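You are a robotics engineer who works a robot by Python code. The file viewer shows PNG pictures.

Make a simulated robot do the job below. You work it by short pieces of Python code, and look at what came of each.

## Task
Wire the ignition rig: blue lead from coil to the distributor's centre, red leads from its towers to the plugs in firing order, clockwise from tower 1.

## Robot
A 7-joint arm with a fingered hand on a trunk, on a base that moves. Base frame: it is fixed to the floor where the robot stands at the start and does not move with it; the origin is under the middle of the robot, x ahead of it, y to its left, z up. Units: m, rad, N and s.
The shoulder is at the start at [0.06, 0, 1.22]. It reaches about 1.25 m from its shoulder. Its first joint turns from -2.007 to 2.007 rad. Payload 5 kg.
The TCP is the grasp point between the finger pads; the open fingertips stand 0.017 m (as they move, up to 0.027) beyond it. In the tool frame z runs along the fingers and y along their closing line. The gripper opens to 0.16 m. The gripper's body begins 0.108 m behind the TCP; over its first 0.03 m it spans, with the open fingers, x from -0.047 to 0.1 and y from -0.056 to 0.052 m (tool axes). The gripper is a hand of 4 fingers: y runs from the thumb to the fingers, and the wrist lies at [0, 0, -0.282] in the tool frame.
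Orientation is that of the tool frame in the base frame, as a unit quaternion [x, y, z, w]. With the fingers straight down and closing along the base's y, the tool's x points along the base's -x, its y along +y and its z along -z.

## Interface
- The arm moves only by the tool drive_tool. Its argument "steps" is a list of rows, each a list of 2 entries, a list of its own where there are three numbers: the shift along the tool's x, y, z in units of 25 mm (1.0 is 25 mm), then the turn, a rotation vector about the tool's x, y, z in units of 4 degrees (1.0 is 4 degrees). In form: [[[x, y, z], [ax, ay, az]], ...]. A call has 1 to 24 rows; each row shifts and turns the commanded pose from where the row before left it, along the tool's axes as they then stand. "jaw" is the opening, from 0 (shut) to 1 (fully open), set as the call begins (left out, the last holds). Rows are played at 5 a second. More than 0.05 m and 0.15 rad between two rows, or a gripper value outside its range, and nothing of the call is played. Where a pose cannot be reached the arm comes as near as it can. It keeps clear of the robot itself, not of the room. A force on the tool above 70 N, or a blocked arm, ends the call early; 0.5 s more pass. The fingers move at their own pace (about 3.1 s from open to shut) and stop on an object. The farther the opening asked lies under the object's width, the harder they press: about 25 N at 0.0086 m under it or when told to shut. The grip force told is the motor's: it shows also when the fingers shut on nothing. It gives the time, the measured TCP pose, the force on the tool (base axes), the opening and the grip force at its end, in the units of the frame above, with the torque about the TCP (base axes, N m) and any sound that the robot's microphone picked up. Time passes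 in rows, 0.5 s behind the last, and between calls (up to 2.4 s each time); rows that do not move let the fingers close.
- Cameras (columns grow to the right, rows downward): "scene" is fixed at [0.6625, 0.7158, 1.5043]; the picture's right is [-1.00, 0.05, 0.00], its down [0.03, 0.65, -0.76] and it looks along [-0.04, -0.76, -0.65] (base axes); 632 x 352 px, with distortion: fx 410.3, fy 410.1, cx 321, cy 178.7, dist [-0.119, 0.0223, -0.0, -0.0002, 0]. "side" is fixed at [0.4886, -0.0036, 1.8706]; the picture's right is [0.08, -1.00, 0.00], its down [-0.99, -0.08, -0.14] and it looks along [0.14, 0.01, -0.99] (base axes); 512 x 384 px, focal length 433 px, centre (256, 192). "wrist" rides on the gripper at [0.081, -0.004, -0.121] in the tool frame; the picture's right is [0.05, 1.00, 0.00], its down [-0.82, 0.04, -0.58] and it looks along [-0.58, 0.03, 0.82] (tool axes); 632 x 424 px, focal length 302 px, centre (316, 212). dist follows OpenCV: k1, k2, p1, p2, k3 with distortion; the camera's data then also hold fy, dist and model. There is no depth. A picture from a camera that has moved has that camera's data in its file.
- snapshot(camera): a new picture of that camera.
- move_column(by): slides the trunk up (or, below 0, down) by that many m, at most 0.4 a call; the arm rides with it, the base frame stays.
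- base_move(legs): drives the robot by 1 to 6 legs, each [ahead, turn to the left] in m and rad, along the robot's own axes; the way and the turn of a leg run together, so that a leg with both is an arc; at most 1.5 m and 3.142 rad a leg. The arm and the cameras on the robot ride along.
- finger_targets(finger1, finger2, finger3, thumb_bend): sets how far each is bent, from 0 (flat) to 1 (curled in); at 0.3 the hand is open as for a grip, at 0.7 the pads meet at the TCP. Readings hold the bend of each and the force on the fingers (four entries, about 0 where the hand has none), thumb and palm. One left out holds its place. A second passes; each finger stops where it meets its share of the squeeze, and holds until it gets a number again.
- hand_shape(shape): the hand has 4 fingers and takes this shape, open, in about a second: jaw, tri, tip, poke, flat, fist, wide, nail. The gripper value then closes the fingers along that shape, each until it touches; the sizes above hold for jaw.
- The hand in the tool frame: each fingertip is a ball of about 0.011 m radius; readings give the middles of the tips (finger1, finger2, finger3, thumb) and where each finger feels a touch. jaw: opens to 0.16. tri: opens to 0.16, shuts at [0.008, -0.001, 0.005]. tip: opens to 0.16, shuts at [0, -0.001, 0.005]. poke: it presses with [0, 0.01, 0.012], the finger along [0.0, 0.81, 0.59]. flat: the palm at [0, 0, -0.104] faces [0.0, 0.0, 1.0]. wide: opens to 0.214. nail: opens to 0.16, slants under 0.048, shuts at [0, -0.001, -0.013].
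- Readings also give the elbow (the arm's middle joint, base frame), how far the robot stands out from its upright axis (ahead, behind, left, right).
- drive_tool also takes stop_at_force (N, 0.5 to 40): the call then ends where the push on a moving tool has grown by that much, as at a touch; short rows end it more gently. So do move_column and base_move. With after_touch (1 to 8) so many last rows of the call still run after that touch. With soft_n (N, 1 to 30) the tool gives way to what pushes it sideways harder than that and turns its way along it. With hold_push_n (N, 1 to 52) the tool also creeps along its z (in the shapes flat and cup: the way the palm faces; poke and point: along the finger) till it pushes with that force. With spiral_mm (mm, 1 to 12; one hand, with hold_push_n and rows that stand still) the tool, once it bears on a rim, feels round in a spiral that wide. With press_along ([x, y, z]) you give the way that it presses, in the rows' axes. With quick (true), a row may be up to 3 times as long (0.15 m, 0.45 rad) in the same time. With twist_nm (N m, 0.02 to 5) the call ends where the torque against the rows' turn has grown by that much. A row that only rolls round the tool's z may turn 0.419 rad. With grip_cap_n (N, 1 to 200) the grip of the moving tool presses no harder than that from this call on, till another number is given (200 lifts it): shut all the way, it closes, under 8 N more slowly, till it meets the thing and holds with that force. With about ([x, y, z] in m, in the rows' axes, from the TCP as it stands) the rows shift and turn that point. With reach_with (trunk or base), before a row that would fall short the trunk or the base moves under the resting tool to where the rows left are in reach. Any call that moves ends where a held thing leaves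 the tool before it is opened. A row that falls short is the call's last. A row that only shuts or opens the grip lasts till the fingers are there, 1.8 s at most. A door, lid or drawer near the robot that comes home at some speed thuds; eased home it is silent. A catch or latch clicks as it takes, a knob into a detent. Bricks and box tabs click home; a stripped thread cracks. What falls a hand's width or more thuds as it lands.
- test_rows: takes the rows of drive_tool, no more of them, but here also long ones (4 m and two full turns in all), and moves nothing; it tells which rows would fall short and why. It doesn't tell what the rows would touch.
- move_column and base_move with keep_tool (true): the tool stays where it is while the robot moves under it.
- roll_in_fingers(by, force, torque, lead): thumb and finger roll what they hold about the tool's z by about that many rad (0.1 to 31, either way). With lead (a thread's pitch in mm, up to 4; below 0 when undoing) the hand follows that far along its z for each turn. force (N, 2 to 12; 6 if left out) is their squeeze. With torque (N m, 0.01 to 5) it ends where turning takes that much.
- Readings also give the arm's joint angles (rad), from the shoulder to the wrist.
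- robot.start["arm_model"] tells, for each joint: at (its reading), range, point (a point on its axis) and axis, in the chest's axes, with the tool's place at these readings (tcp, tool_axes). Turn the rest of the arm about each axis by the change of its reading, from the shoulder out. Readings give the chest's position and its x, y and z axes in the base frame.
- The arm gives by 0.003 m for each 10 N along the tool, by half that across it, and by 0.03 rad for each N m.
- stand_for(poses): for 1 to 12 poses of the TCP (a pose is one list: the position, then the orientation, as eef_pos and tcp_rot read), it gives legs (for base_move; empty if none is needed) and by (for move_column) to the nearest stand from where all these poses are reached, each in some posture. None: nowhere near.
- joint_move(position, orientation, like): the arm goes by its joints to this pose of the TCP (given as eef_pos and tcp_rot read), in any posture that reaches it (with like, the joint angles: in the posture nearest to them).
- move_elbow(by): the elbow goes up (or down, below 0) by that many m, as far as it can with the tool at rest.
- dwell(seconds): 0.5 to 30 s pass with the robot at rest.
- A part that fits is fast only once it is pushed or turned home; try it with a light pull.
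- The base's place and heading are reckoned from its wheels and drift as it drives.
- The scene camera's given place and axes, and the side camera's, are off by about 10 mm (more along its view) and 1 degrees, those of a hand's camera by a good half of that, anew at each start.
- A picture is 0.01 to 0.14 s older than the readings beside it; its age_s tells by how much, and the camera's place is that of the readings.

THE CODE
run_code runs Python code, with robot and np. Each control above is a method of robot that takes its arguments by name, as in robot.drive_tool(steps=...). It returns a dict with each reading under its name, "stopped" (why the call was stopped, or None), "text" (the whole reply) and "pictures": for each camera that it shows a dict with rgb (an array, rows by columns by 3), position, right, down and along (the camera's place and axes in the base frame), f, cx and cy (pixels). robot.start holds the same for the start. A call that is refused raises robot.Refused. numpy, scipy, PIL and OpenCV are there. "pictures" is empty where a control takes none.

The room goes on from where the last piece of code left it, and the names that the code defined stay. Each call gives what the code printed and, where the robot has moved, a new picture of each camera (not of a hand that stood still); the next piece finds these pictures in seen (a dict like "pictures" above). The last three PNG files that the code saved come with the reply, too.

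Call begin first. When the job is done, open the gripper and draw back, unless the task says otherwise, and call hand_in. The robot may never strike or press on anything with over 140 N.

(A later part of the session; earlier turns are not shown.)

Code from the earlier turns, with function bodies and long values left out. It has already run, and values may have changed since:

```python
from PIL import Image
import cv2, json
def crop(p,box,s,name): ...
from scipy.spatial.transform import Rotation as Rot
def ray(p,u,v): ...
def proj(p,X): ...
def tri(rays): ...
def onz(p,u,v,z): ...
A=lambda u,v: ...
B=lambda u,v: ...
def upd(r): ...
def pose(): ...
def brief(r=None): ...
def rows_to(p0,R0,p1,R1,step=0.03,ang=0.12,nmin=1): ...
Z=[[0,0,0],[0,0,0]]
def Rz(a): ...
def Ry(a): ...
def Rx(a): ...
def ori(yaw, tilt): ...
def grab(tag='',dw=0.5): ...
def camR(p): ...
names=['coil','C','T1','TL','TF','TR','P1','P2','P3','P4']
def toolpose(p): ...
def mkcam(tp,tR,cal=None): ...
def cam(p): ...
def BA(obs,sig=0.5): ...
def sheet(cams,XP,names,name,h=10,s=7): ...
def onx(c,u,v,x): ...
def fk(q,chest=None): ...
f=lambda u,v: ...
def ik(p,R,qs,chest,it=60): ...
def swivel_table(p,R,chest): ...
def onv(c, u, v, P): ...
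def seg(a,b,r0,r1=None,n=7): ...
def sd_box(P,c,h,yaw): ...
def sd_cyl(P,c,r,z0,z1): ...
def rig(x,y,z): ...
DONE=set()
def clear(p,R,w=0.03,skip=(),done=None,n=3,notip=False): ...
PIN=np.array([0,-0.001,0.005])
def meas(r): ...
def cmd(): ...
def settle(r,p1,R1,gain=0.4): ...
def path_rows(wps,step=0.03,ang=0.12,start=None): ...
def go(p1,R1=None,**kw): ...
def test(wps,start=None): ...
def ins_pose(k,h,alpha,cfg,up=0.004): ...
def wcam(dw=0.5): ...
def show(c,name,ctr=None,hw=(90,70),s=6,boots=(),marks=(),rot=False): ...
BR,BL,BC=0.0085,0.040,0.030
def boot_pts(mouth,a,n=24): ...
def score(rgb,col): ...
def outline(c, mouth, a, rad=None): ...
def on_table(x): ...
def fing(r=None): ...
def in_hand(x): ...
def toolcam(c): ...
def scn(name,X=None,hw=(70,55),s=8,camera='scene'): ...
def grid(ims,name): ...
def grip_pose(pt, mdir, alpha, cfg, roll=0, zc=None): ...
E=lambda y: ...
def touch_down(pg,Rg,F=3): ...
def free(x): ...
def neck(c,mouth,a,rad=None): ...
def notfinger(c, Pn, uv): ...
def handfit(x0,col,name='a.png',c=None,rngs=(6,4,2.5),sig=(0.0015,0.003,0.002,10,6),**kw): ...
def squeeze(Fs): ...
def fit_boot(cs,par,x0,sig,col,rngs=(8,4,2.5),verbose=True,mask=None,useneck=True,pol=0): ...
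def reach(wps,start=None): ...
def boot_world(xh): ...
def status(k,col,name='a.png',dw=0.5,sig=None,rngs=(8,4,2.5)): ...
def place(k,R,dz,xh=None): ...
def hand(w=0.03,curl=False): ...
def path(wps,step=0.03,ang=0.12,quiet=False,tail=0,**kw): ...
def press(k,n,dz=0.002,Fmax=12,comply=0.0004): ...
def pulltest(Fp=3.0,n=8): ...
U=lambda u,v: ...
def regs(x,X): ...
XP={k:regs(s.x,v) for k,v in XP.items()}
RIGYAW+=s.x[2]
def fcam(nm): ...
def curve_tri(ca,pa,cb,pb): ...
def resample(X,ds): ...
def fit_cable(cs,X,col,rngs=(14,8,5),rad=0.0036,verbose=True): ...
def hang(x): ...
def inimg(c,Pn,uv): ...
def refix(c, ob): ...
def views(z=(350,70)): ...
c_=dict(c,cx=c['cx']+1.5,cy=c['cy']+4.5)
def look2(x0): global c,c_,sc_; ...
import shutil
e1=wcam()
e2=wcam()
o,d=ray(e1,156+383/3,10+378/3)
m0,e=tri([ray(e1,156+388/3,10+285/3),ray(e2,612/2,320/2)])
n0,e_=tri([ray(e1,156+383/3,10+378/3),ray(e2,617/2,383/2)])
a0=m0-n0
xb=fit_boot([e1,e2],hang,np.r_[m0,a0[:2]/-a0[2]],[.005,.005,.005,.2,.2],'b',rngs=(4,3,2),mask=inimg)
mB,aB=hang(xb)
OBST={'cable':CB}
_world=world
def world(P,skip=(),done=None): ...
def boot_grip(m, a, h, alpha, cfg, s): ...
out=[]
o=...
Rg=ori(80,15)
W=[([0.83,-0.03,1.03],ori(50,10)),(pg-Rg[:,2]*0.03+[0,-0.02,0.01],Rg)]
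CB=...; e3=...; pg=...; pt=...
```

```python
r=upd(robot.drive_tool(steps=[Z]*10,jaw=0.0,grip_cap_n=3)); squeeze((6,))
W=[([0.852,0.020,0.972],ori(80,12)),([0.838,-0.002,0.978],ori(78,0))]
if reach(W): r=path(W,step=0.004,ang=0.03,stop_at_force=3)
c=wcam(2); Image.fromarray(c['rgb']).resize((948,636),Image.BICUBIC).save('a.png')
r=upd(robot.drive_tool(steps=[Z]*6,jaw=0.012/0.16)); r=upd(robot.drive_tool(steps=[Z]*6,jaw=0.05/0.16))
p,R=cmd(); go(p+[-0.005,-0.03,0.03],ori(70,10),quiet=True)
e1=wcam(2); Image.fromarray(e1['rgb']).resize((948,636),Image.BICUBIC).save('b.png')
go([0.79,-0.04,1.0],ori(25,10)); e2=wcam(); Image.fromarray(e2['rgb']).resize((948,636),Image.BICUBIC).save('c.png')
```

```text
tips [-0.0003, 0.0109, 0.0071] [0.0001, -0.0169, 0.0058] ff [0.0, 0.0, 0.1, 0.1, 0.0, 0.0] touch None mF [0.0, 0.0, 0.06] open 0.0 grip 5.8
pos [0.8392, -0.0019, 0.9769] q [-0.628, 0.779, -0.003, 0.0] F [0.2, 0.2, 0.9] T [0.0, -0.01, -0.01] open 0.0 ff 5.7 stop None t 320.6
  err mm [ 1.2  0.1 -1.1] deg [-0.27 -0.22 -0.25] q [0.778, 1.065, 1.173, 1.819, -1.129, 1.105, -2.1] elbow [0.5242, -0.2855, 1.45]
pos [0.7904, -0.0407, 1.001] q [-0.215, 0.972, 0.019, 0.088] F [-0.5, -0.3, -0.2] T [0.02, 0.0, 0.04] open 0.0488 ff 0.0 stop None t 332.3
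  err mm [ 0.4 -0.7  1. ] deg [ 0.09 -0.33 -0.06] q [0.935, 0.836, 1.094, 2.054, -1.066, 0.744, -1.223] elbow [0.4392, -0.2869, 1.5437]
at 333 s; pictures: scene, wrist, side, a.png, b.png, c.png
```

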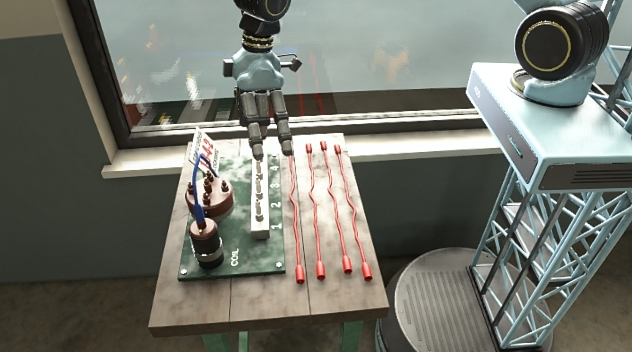

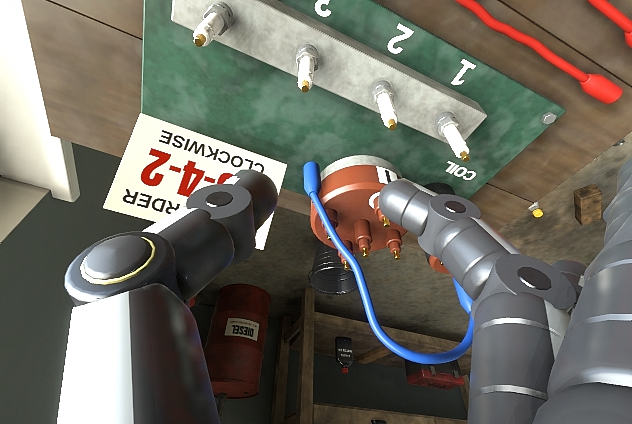

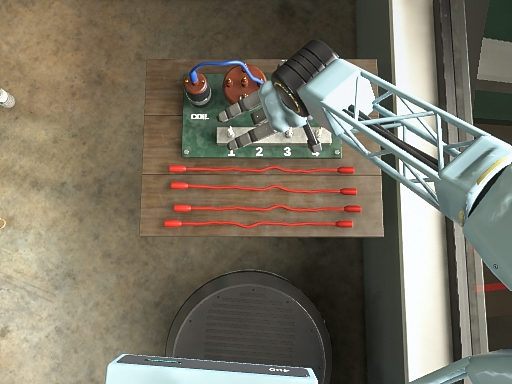

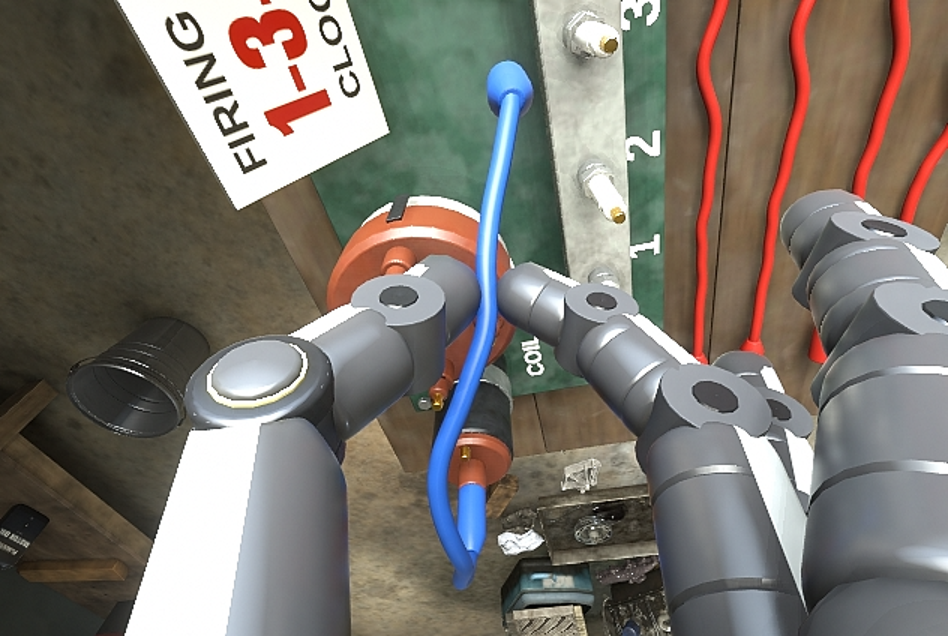

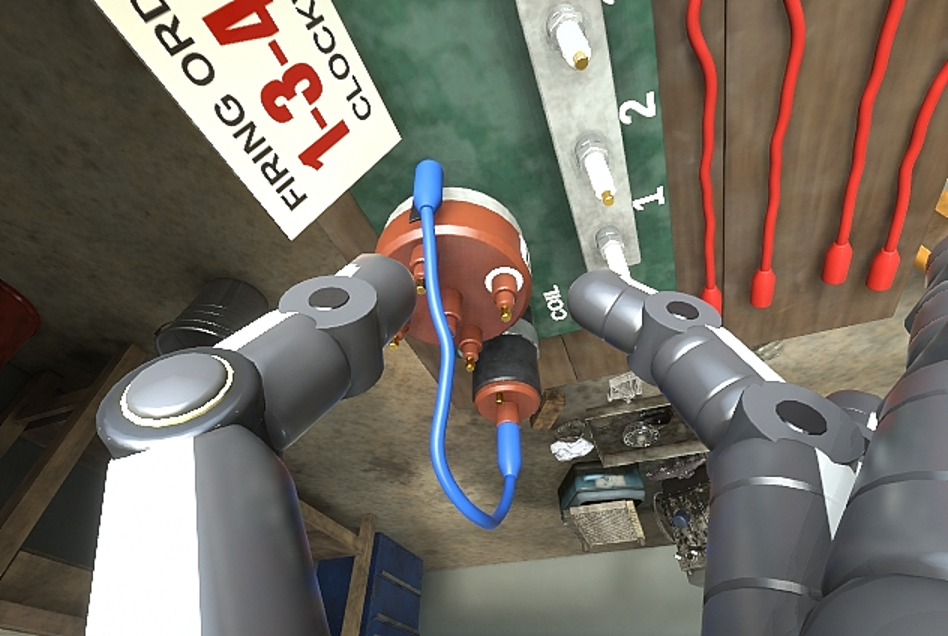

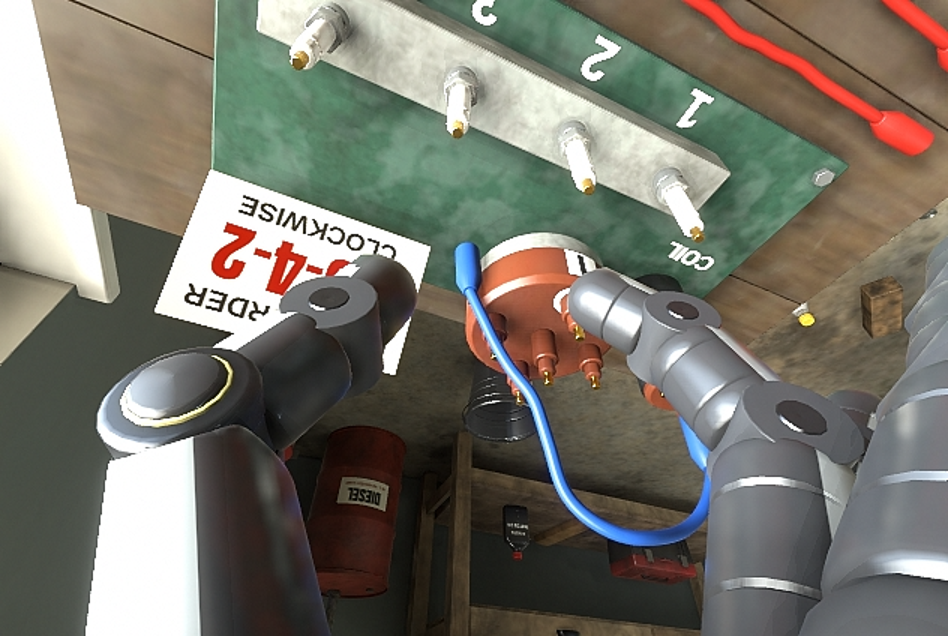

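```python
xb=fit_boot([e1,e2],hang,xb,[.005,.005,.005,.2,.2],'b',rngs=(5,3,2),mask=inimg); mB,aB=hang(xb); print(mB,aB)
OBST['cable']=resample(np.r_[[mB-aB*BL],fit_cable([e1,e2],OBST['cable'][1:18],'b',rngs=(8,4),verbose=False),OBST['cable'][18:]],0.008)
# cap radius from its outline
for c,uvs in((e1,[(377/1.5,250/1.5),(531/1.5,270/1.5)]),):
    for uv in uvs:
        o,d=ray(c,*uv); n=np.cross(d,[0,0,1.]); n/=np.linalg.norm(n); print('cap r',abs((XP['C']-o)@n))
def _world(P,skip=(),done=None):
    done=DONE if done is None else done
    W={}
    W['table']=sd_box(P,rig(-0.121,-0.04,0.78),np.array([.23,.30,.02]),RIGYAW)
    W['board']=sd_box(P,rig(-0.053,-0.04,0.805),np.array([.10,.20,.005]),RIGYAW)
    W['block']=sd_box(P,rig(-0.105,-0.069,0.825),np.array([.02,.137,.015]),RIGYAW)
    W['cap']=np.minimum(sd_cyl(P,XP['C'],.051,.8,.900),sd_box(P,rig(0,0,0.865),np.array([.005,.054,.02]),RIGYAW)); W['coilb']=sd_cyl(P,XP['coil'],.03,.8,.922)
    a,b,cc=XP['sLL'],XP['sLR'],XP['sUL']; e1_=b-a; e2_=cc-a; e2_=e2_-e1_*(e2_@e1_)/(e1_@e1_)
    s_=np.clip((P-a)@e1_/(e1_@e1_),0,1); t_=np.clip((P-a)@e2_/(e2_@e2_),0,1)
    W['sign']=np.linalg.norm(P-a-s_[:,None]*e1_-t_[:,None]*e2_,axis=1)-0.002
    for k in names:
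        if k in skip: continue
        z=XP[k][2]
        W[k]=np.minimum(sd_cyl(P,XP[k],.005,.8,z),sd_cyl(P,XP[k],.008,.8,z-.017))
        if k in done: W[k]=np.minimum(sd_cyl(P,XP[k],.0085,.8,z+.015),sd_cyl(P,XP[k],.005,.8,z+.035))
    return W
def boot_grip(m,a,h,alpha,cfg,s,roll=0,off=0):
    R=ori(h+180,-(90-alpha)) if cfg==2 else ori(h,90-alpha)
    hv=Rz(h)@np.array([1.,0,0]); R=Rot.from_rotvec(hv*np.radians(roll)).as_matrix()@R
    ax=np.cross([0,0,-1.],a); ang=np.arcsin(min(1,np.linalg.norm(ax)))
    if a[2]>0: ang=np.pi-ang
    Q=Rot.from_rotvec(ax/max(np.linalg.norm(ax),1e-9)*ang).as_matrix(); R=Q@R
    return m-a*s-R@PIN-Q@hv*off,R
out=[]
for cfg in(1,2):
  for al in (30,45,60,70):
    for h in range(60,115,8):
      for ro in (-25,-15,-8,0,8):
        p,R=boot_grip(mB,aB,h,al,cfg,0.024,ro,0.002); c1_=clear(p,R,0.025,n=2)
        if c1_[0][0]>-2: out.append((c1_[0][0],cfg,al,h,ro,c1_))
for o in sorted(out,reverse=True)[:25]: print(o)
```

```text
fit [ 0.8765 -0.0108  0.8567  0.0286 -0.0851] n [32, 32] [10, 8] med px 0.27
[ 0.8765 -0.0108  0.8567] [ 0.0285 -0.0848 -0.996 ]
cap r 0.04987053196720159
cap r 0.05246446088056602
(2.0, 1, 70, 76, -8, [(2.0, 'thumb', 'sign'), (2.2, 'ftip', 'cap')])
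(-0.2, 2, 70, 92, -25, [(-0.2, 'ftip', 'cap'), (0.1, 'f3', 'sign')])
(-1.2, 1, 60, 76, -8, [(-1.2, 'f1', 'block'), (-0.2, 'f1', 'P3')])
(-1.3, 2, 70, 92, -8, [(-1.3, 'f3', 'sign'), (-0.0, 'ftip', 'cap')])
(-1.7, 2, 70, 100, 8, [(-1.7, 'ftip', 'cap'), (0.9, 'finger', 'sign')])
(-1.7, 2, 70, 92, -15, [(-1.7, 'f3', 'sign'), (-0.5, 'ftip', 'cap')])
at 333 s; pictures: none, as the robot has not moved
```

```python
def tips_find(c,ks=None,rad=9):
    I=c['rgb'].astype(float); Y=((I[...,1]-I[...,2])/(I[...,1]+30)>0.33)&(I[...,1]/(I[...,0]+1)>0.66)&(I[...,1]/(I[...,0]+1)<1.08)&(I[...,0]>50)
    out={}
    for k in ks or [k for k in names if k not in DONE]:
        X=XP[k]-[0,0,0.003]; z=(X-c['position'])@c['along']
        if z<0.05: continue
        u,v=proj(c,X); rp=0.0028*c['f']/z
        if not(rp+4<u<632-rp-4 and rp+4<v<424-rp-4): continue
        u0,v0=max(0,int(u-rad-rp)),max(0,int(v-rad-rp)); sub=Y[v0:int(v+rad+rp)+1,u0:int(u+rad+rp)+1].astype(np.uint8)
        sub=cv2.morphologyEx(sub,cv2.MORPH_CLOSE,np.ones((3,3),np.uint8))
        n,lab,st,cen=cv2.connectedComponentsWithStats(sub)
        if n<2: continue
        j=1+st[1:,4].argmax()
        if not 0.6*np.pi*rp*rp<st[j,4]<3*np.pi*rp*rp: continue
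        out[k]=cen[j]+[u0+.5,v0+.5]-[u,v]
    return out
def autoshift(c,ks=None,verbose=True):
    o=tips_find(c,ks)
    if verbose: print('tips',{k:v.round(1).tolist() for k,v in o.items()})
    if not o: return c
    d=np.median(list(o.values()),0); return dict(c,cx=c['cx']+d[0],cy=c['cy']+d[1])
for c in (e1,e2,e3,c_): autoshift(c)
CB=OBST['cable']; pt=CB[9]; Rg=ori(88,18); pg=pt-Rg@np.array([0,-0.001,0.004]); print(pt,clear(pg,Rg,0.024,n=4,skip=['cable']))
W=[([0.83,-0.03,1.03],ori(50,10)),(pg-Rg[:,2]*0.03+[0,-0.02,0.01],Rg)]
if reach(W+[(pg,Rg)]):
    path(W,jaw=0.024/0.16,quiet=True); e3=wcam()
    CB=fit_cable([e1,e2,e3],CB[:18],'b',rngs=(6,4),verbose=False); pt=CB[9]; pg=pt-Rg@np.array([0,-0.001,0.004]); print(pt)
    r=go(pg,Rg,step=0.004,stop_at_force=2.5,quiet=True)
    r=upd(robot.drive_tool(steps=[Z]*10,jaw=0.0,grip_cap_n=3)); squeeze((6,))
    W=[(pg+[0,-0.006,0.03],Rg),([0.878,0.04,1.045],ori(95,12)),([0.882,0.058,1.05],ori(98,8))]
    if reach(W): r=path(W,step=0.005,ang=0.03,stop_at_force=3)
    c,sc,sd=views()
```

```text
tips {'T1': [0.8, 2.8], 'TF': [0.2, 4.1], 'TR': [0.3, 3.2], 'P2': [0.2, 2.4], 'P3': [1.2, 4.3]}
tips {'C': [0.5, 3.2], 'T1': [1.2, 1.4], 'TL': [1.5, 3.7], 'TF': [0.0, 1.7], 'P1': [0.8, 2.1], 'P2': [0.7, 2.1], 'P3': [0.3, 2.6], 'P4': [-0.1, 1.8]}
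tips {'T1': [2.2, 2.9], 'TR': [1.5, 4.3], 'P1': [1.1, 2.2], 'P2': [1.0, 2.1]}
tips {'C': [0.6, 0.1], 'T1': [0.9, -0.3], 'TF': [0.5, 0.0], 'P1': [-0.4, -3.2], 'P2': [-0.4, -3.0]}
[0.8743 0.0295 0.9577] [(15.6, 'ftip', 'T1'), (16.0, 'ttip', 'C'), (16.7, 'ttip', 'TR'), (23.8, 'ttip', 'TF')]
[0.8741 0.0292 0.9578]
  tips [-0.0008, 0.0112, 0.0082] [0.0, -0.0161, 0.0046] ff [0.1, 0.0, 0.0, 0.0, 0.0, 0.1] touch None mF [0.01, 0.14, 0.21] open 0.0 grip 5.8
pos [0.8816, 0.0566, 1.0504] q [0.752, -0.656, -0.051, -0.046] F [-0.2, 0.6, 0.7] T [-0.02, -0.05, 0.01] open 0.0 ff 5.7 stop None t 348.3
  err mm [-0.4 -1.4  0.4] deg [-0.11 -0.15 -0.21] q [0.742, 1.131, 1.337, 1.649, -1.023, 1.241, -2.51] elbow [0.5444, -0.2773, 1.4257]
a.png origin 240 -10 scale 5
b.png origin 160 140 scale 12
c.png origin 180 25 scale 9
at 351 s; pictures: scene, wrist, side, a.png, b.png, c.png
```

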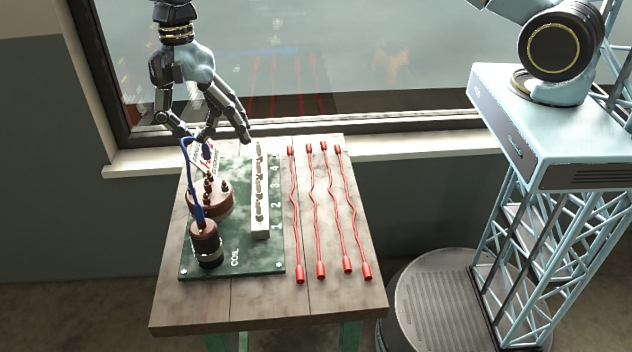

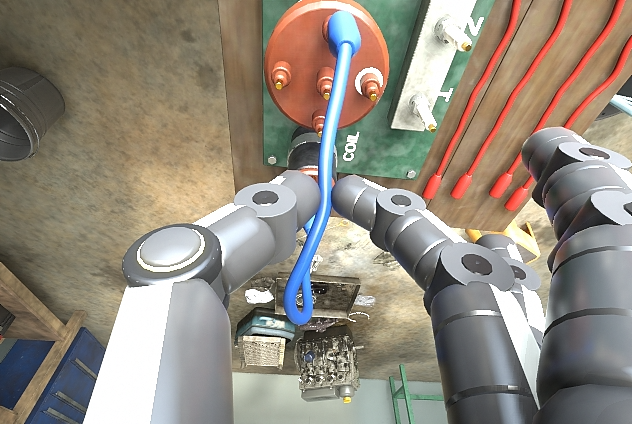

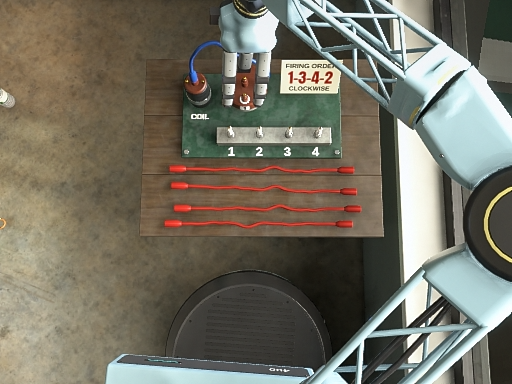

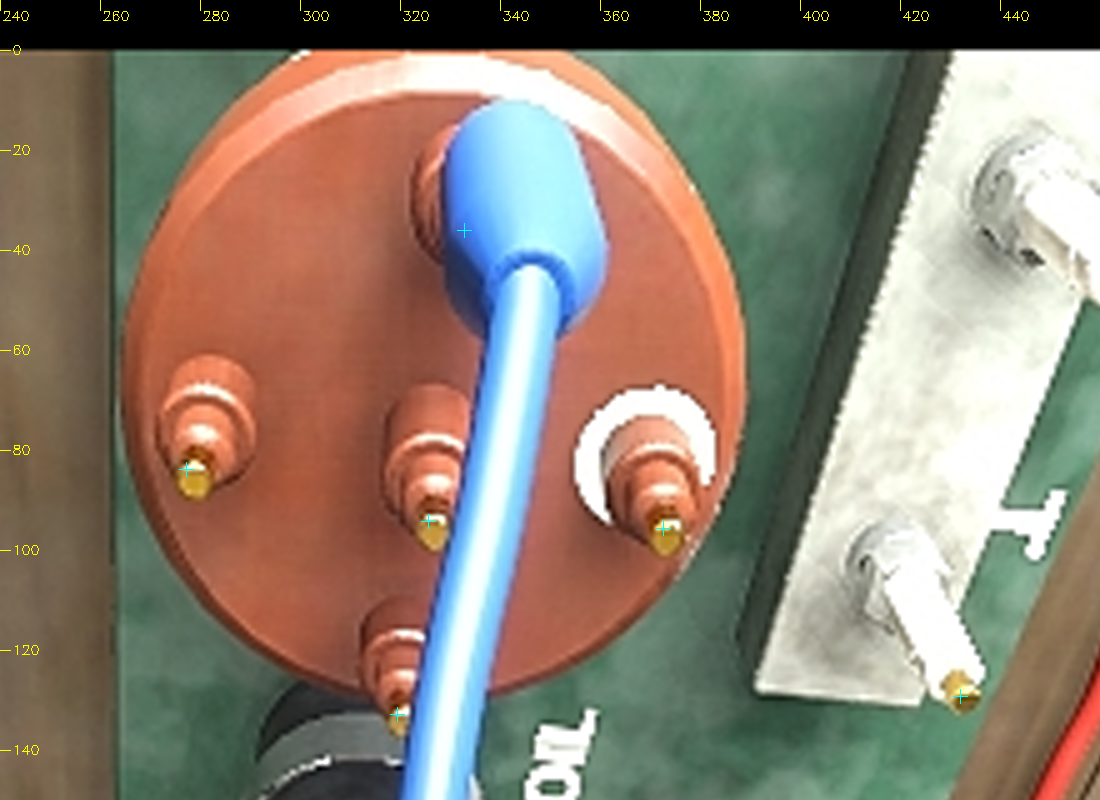

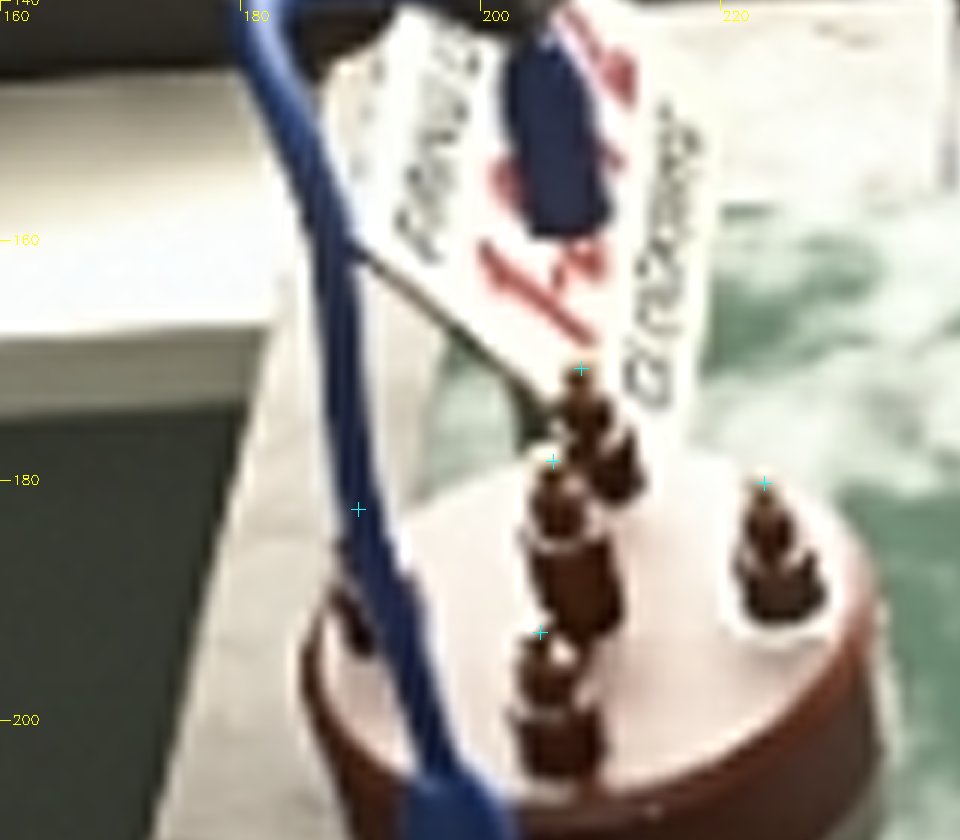

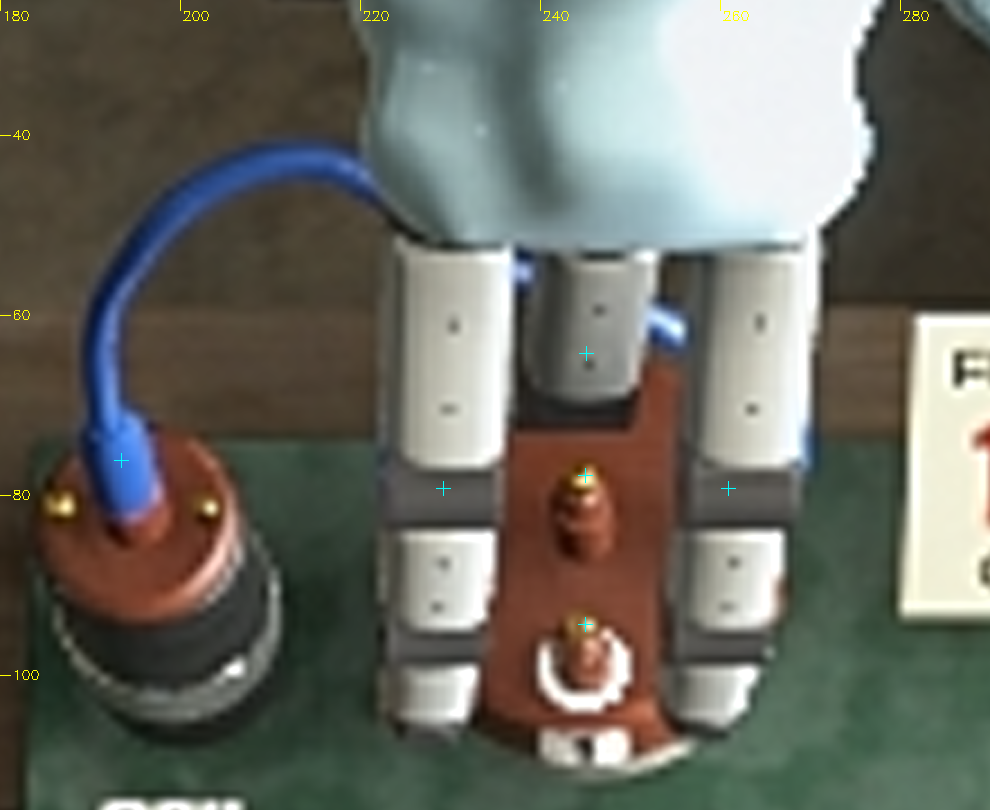

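```python
def look3(k,x0,dw=1.5,sz=.0015):
    c=autoshift(wcam(dw),[q for q in('TF','C','T1','TL') if q!=k],verbose=False)
    xb=fit_boot([c],hang,x0,[.008,.008,sz,.2,.2],'b',rngs=(9,5,3,2),mask=inimg,verbose=False)
    m,a=hang(xb); print('mouth-post',((m-XP[k])*1000).round(1),a.round(2),'tcp z',cmd()[0][2].round(4))
    show(c,'a.png',ctr=(345,50),hw=(70,55),s=7,boots=[(m,a)],marks=[XP[k] for k in names])
    return xb
p,R=cmd(); xb=look3('TR',[0.880,0.002,p[2]-0.098,0,-0.05],0.5)
for dz in (0.010,0.005):
    p,R=cmd(); d=XP['TR']+[0,-0.0005,dz]-xb[:3]; go(p+d,R,step=0.003,quiet=True)
    xb=look3('TR',np.r_[xb[:3]+d,xb[3:]])
sc=fcam('scene'); show(sc,'b.png',ctr=(205,168),hw=(30,25),s=14,boots=[hang(xb)],marks=[XP[k] for k in names])
```

```text
mouth-post [ -1.6 -12.   21.6] [ 0.   -0.03 -1.  ] tcp z 1.0502
a.png origin 275 -5 scale 7
mouth-post [-0.1  1.4  5.9] [ 0.   -0.04 -1.  ] tcp z 1.0385
a.png origin 275 -5 scale 7
mouth-post [ 0.7 -0.3  5. ] [ 0.02 -0.03 -1.  ] tcp z 1.0377
a.png origin 275 -5 scale 7
b.png origin 175 143 scale 14
at 357 s; pictures: scene, wrist, side, a.png, b.png
```

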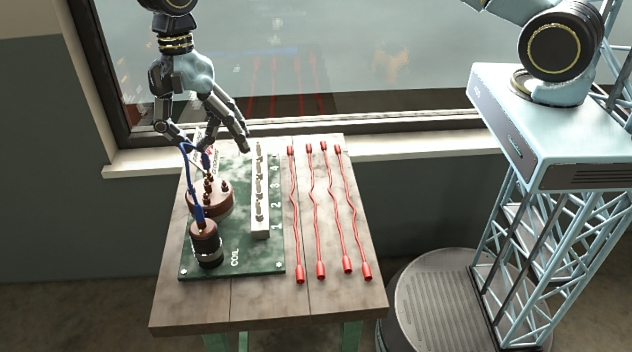

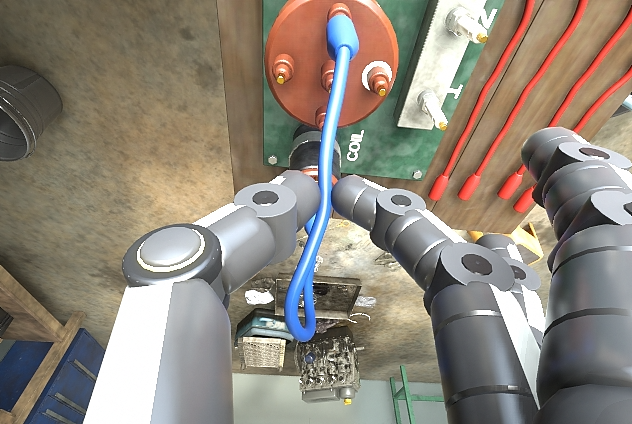

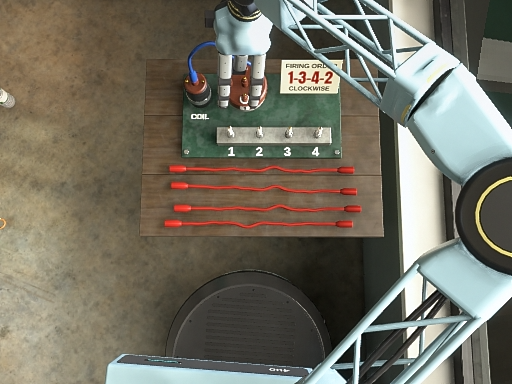

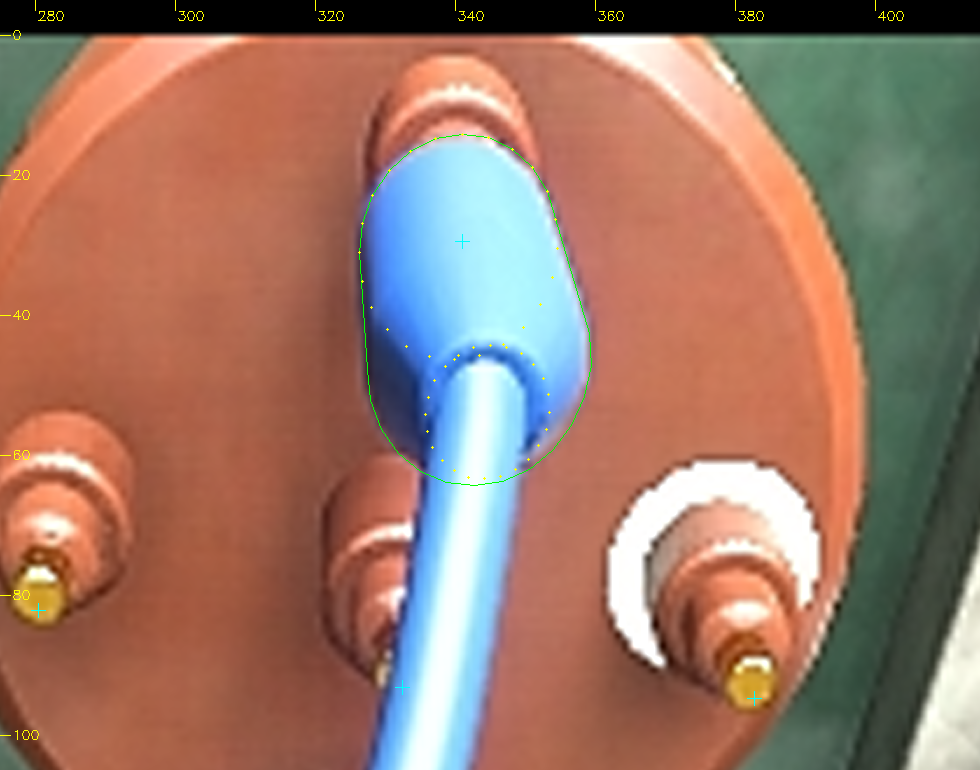

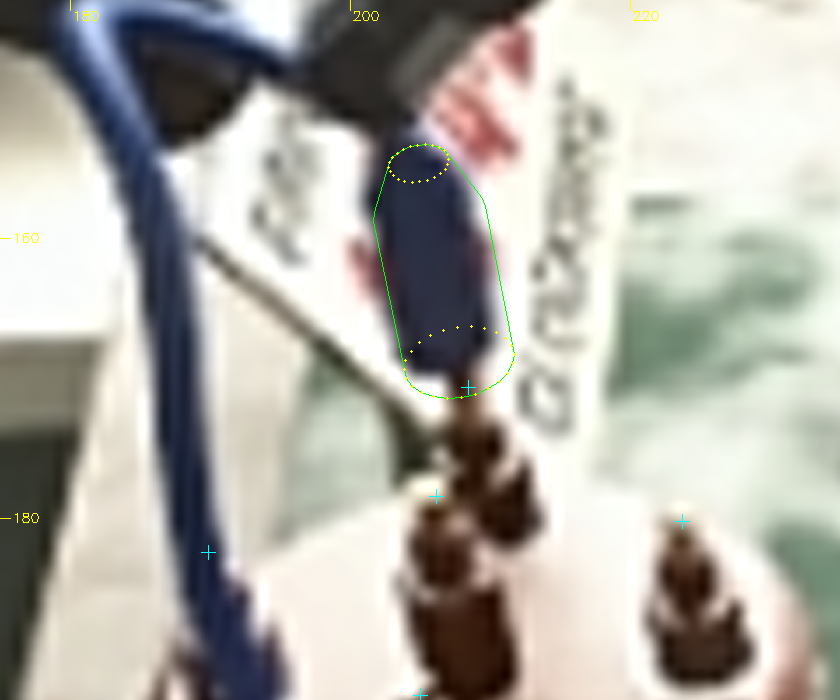

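```python
from scipy.optimize import minimize
def elastica(L,k,mb,end=None,N=27,th0=None,endang=None):
    # planar cable from an upright boot; k=EI/w (m^3), mb=boot weight / w (m); returns nodes incl. the far mouth
    ds=L/N
    def nodes(th):
        seg_=np.r_[np.full(N,ds),BL]; return np.r_[[[0,0]],np.cumsum(np.c_[np.sin(th),np.cos(th)]*seg_[:,None],0)]
    def E(th):
        X=nodes(th); mid=(X[1:]+X[:-1])/2; kap=np.diff(np.r_[0,th]); l=np.r_[ds/2,np.full(N-1,ds),ds/2]
        return 1e3*(0.5*k*(kap**2/l).sum()+ds*mid[:-1,1].sum()+mb*mid[-1,1])
    th=np.linspace(0.1,2.9,N+1) if th0 is None else th0
    cons=[] if end is None else [{'type':'eq','fun':lambda th:100*(nodes(th)[-1]-end)}]
    if endang is not None: cons.append({'type':'eq','fun':lambda th:th[-1]-endang})
    s=minimize(E,th,method='SLSQP',constraints=cons,options={'maxiter':400,'ftol':1e-10})
    return nodes(s.x),s.x,s.fun/1e3
for mb in(0.1,0.2,0.3):
  for k in(0.0006,0.001,0.0015,0.002):
    X,th,_=elastica(0.265,k,mb); print(mb,k,'apex',X[:,1].max().round(3),'neck',X[-2].round(3),'lean',round(180-np.degrees(th[-1])))
print('seen: apex 0.05 neck 0.172,-0.072 lean 5')
```

```text
0.1 0.0006 apex 0.023 neck [ 0.096 -0.176] lean 3
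0.1 0.001 apex 0.031 neck [ 0.13  -0.144] lean 9
0.1 0.0015 apex 0.039 neck [ 0.163 -0.106] lean 20
0.1 0.002 apex 0.048 neck [ 0.189 -0.067] lean 32
0.2 0.0006 apex 0.02 neck [ 0.08  -0.189] lean 1
0.2 0.001 apex 0.026 neck [ 0.106 -0.164] lean 4
0.2 0.0015 apex 0.033 neck [ 0.133 -0.137] lean 9
0.2 0.002 apex 0.039 neck [ 0.154 -0.112] lean 16
0.3 0.0006 apex 0.018 neck [ 0.07  -0.197] lean 0
0.3 0.001 apex 0.023 neck [ 0.092 -0.176] lean 2
0.3 0.0015 apex 0.029 neck [ 0.115 -0.154] lean 5
0.3 0.002 apex 0.034 neck [ 0.134 -0.134] lean 9
seen: apex 0.05 neck 0.172,-0.072 lean 5
at 357 s; pictures: none, as the robot has not moved
```

```python
for r_,z_ in((0.115,-0.036),(0.151,-0.044)):
    X,th,E0=elastica(0.265,0.0018,0.1,np.array([r_,z_])); Fx=-(elastica(0.265,0.0018,0.1,np.array([r_+.002,z_]))[2]-E0)/.002; Fz=-(elastica(0.265,0.0018,0.1,np.array([r_,z_+.002]))[2]-E0)/.002
    print(r_,'lean',round(180-np.degrees(th[-1])),'node at 7cm',X[-9].round(3),'force on post /w',round(Fx,3),round(Fz,3))
p,R=cmd(); r=path([(p+[-0.001,0,0],R),(p+[-0.001,-0.0015,-0.017],R)],step=0.001,quiet=True)
xb=look3('TR',np.r_[XP['TR']-[0,0,0.007],0,0]); shutil.copy('a.png','c.png')
sc=fcam('scene'); show(sc,'b.png',ctr=(205,168),hw=(30,25),s=14,boots=[hang(xb)],marks=[XP[k] for k in names]); print(cmd()[0])
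```

```text
0.115 lean -15 node at 7cm [0.12  0.069] force on post /w 0.248 -0.28
0.151 lean 2 node at 7cm [0.13  0.061] force on post /w 0.225 -0.224
mouth-post [-0.6 -0.6 -7.7] [-0.    0.04 -1.  ] tcp z 1.0211
a.png origin 275 -5 scale 7
b.png origin 175 143 scale 14
[0.8826 0.0665 1.0211]
at 363 s; pictures: scene, wrist, side, a.png, c.png, b.png
```

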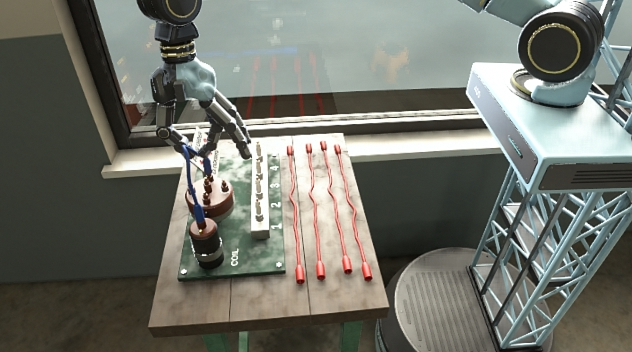

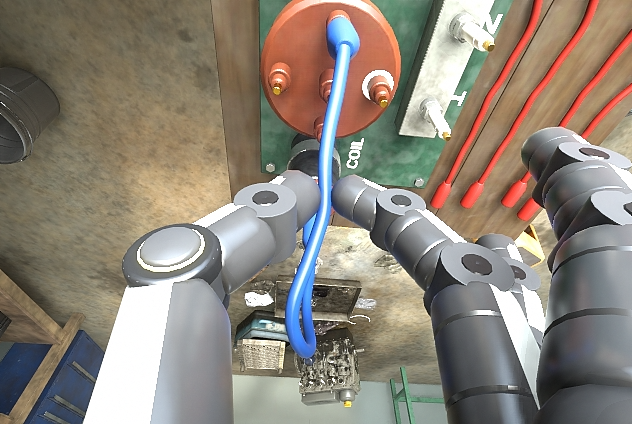

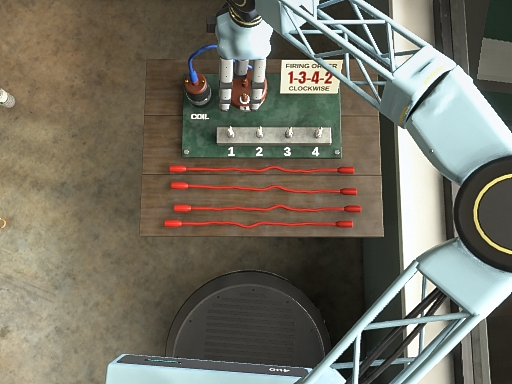

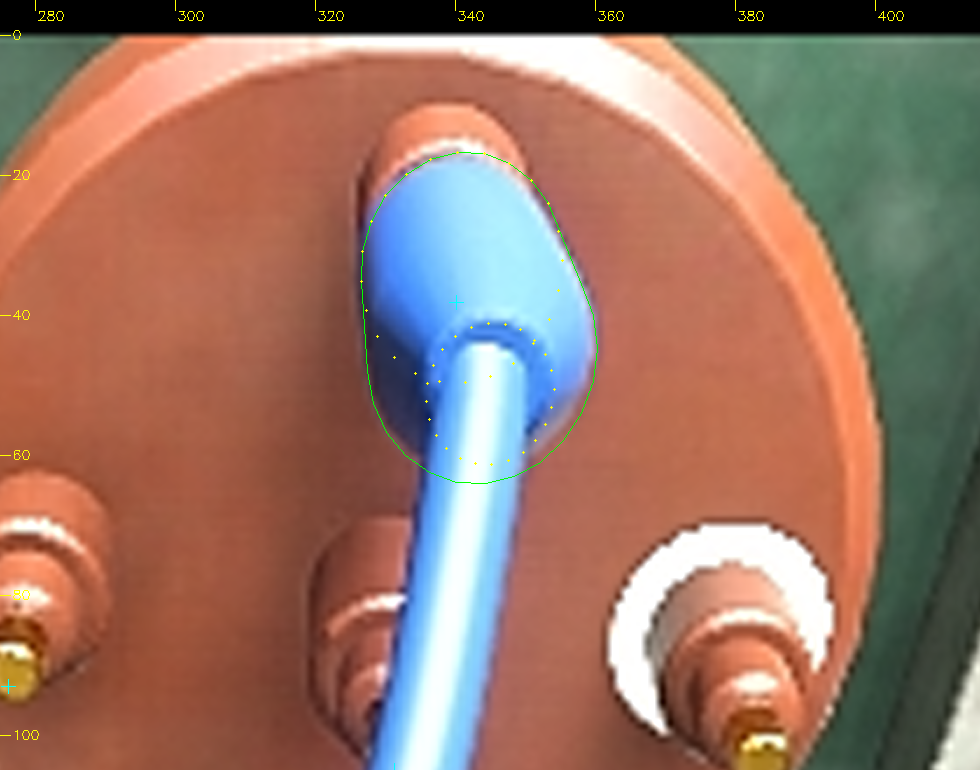

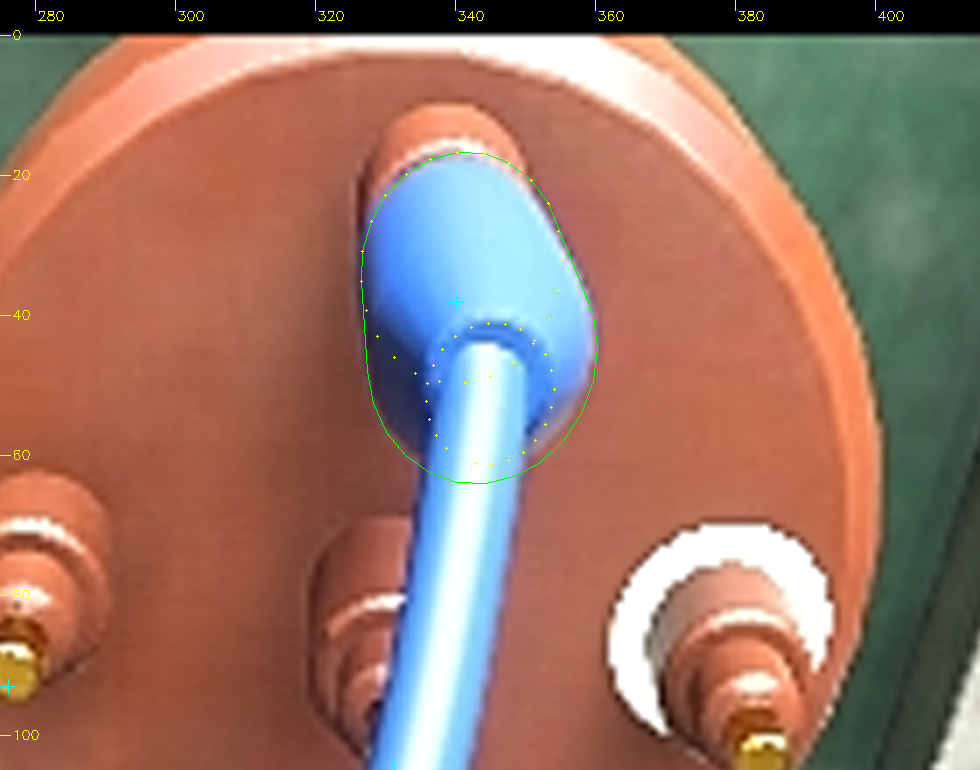

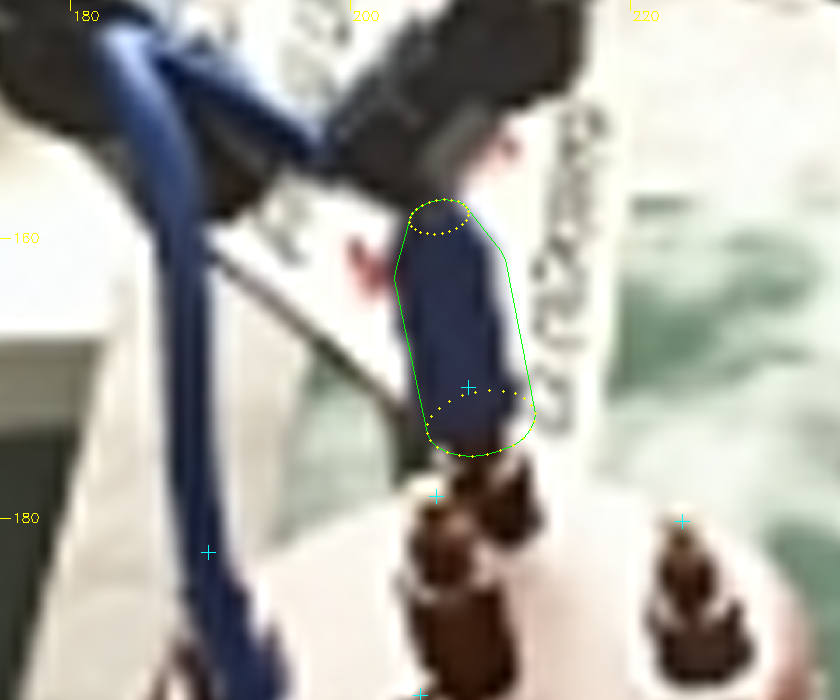

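```python
squeeze((2,))
p,R=cmd(); r=go(p+[0.002,-0.016,0.004],R,step=0.001,quiet=True)
xb=look3('TR',xb); shutil.copy('a.png','c.png')
r=upd(robot.drive_tool(steps=[Z]*6,jaw=0.009/0.16)); r=upd(robot.drive_tool(steps=[Z]*6,jaw=0.02/0.16))
xb=look3('TR',xb)
sc=fcam('scene'); show(sc,'b.png',ctr=(205,168),hw=(30,25),s=14,marks=[XP[k] for k in names]); print(cmd()[0])
```

```text
tips [0.0007, 0.012, 0.0072] [0.0, -0.0161, 0.0046] ff [0.0, 0.0, 0.0, 0.1, 0.1, 0.0] touch None mF [-0.07, -0.56, 0.26] open 0.0 grip 2.0
mouth-post [ 0.4 -7.   2.5] [ 0.04 -0.04 -1.  ] tcp z 1.0248
a.png origin 275 -5 scale 7
mouth-post [ -0.3 -11.6  -7.2] [-0.08 -0.63 -0.77] tcp z 1.0248
a.png origin 275 -5 scale 7
b.png origin 175 143 scale 14
[0.8851 0.0504 1.0248]
at 375 s; pictures: scene, wrist, side, c.png, a.png, b.png
```

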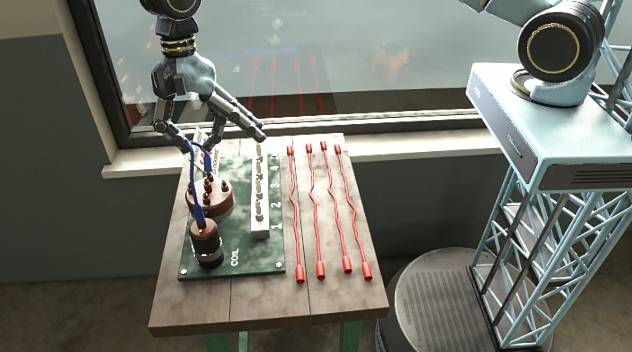

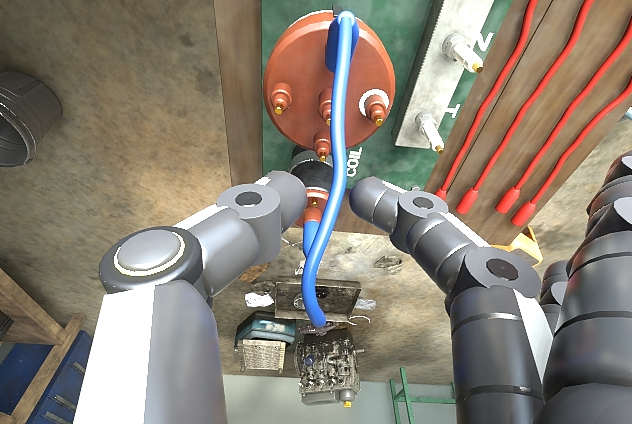

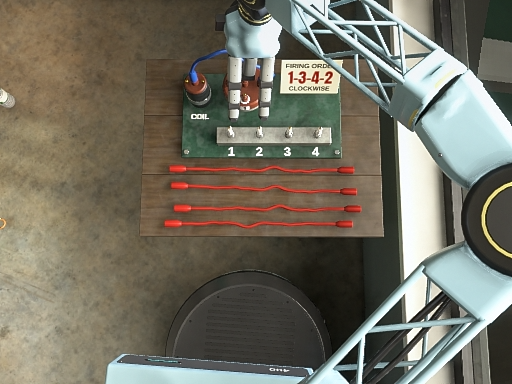

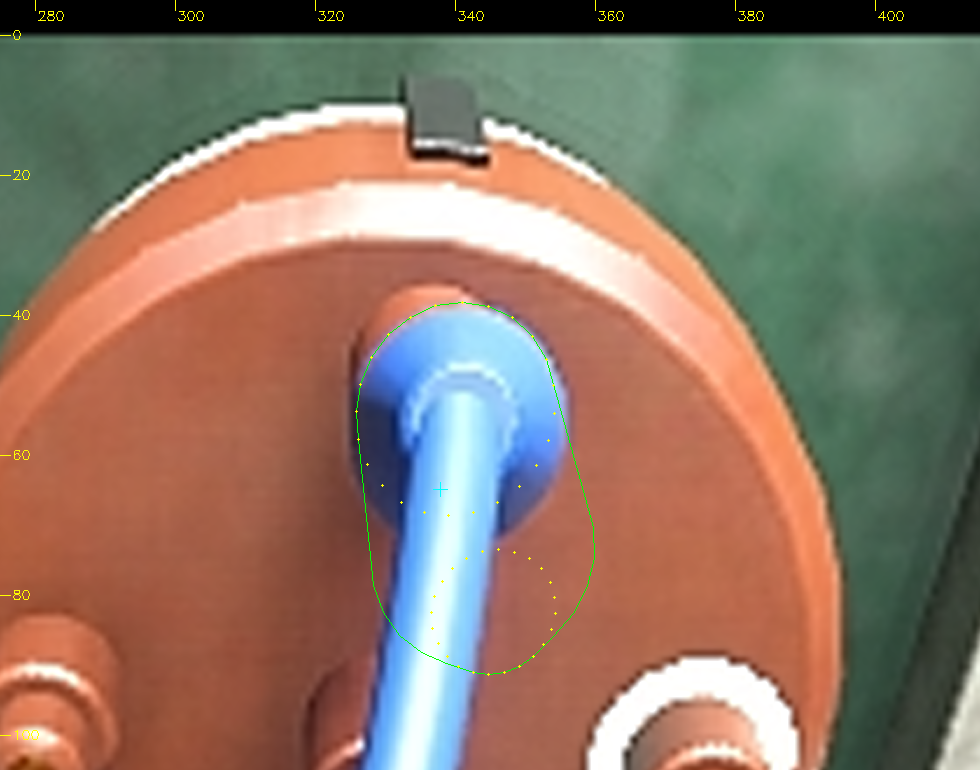

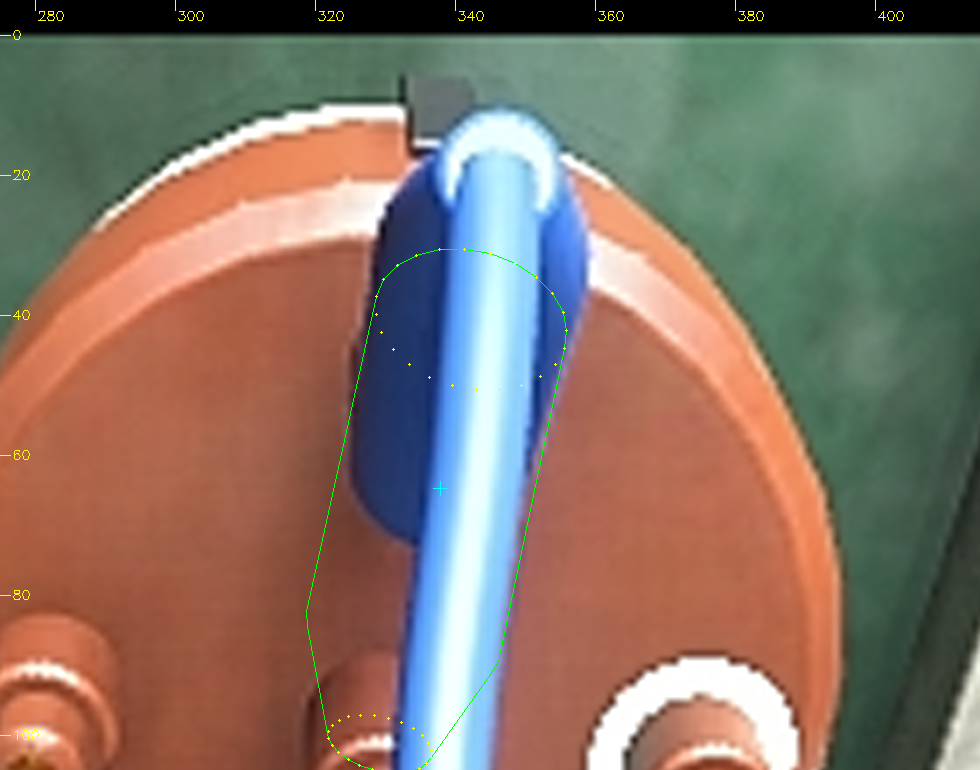

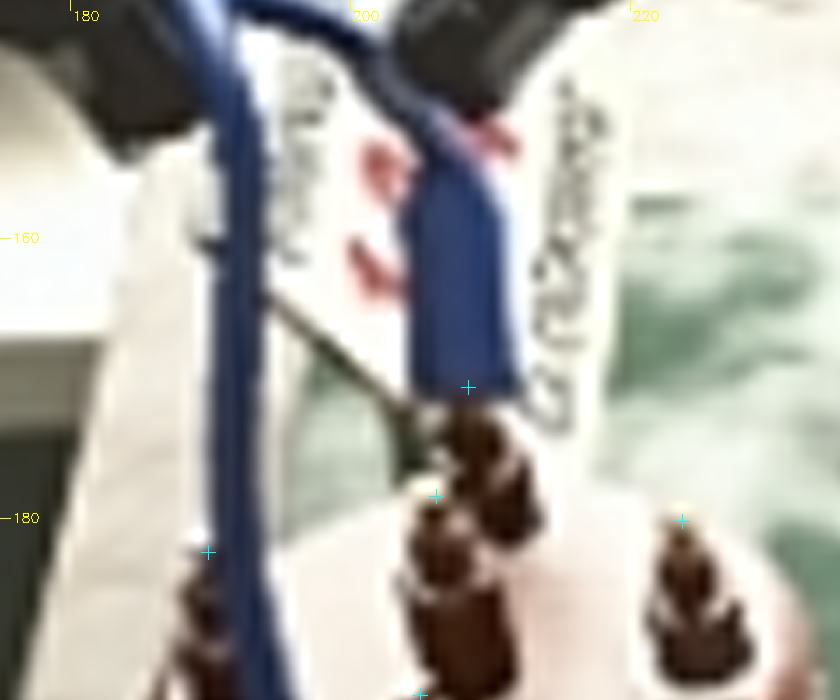

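```python
p,R=cmd(); go(p+[0,0,0.035],R,jaw=0.04/0.16,step=0.006,quiet=True)
W=[([0.85,-0.01,1.065],ori(80,12)),([0.835,-0.03,1.02],ori(60,20))]
if reach(W): path(W,quiet=True)
e1=autoshift(wcam()); go([0.80,-0.02,1.01],ori(20,20),quiet=True,jaw=0.07/0.16); e2=autoshift(wcam())
xb=fit_boot([e1,e2],hang,np.r_[XP['TR']+[0,0,-0.004],0,0.7],[.003,.003,.003,.2,.3],'b',rngs=(9,6,3,2),mask=inimg); mB,aB=hang(xb); print((mB-XP['TR'])*1000,aB)
for c,n in((e1,'a.png'),(e2,'b.png')): show(c,n,ctr=proj(c,mB-aB*.03),hw=(80,70),s=6,boots=[(mB,aB)],marks=[XP[k] for k in names])
```

```text
tips {'C': [0.8, 2.4], 'T1': [1.8, 2.8], 'TL': [0.6, 1.3], 'P1': [0.7, 1.2], 'P2': [0.8, 1.8]}
tips {'C': [0.6, 1.6], 'T1': [1.3, 1.2], 'TF': [-0.4, 1.4], 'P1': [0.7, 1.5], 'P2': [0.9, 1.0], 'P3': [0.4, 0.5]}
fit [ 0.8842  0.0143  0.926  -0.163   1.1125] n [31, 32] [4, 10] med px 0.27
[-1.2664 -0.6775 -4.0047] [-0.1083  0.7393 -0.6646]
a.png origin 197 88 scale 6
b.png origin 218 132 scale 6
at 381 s; pictures: scene, wrist, side, a.png, b.png
```

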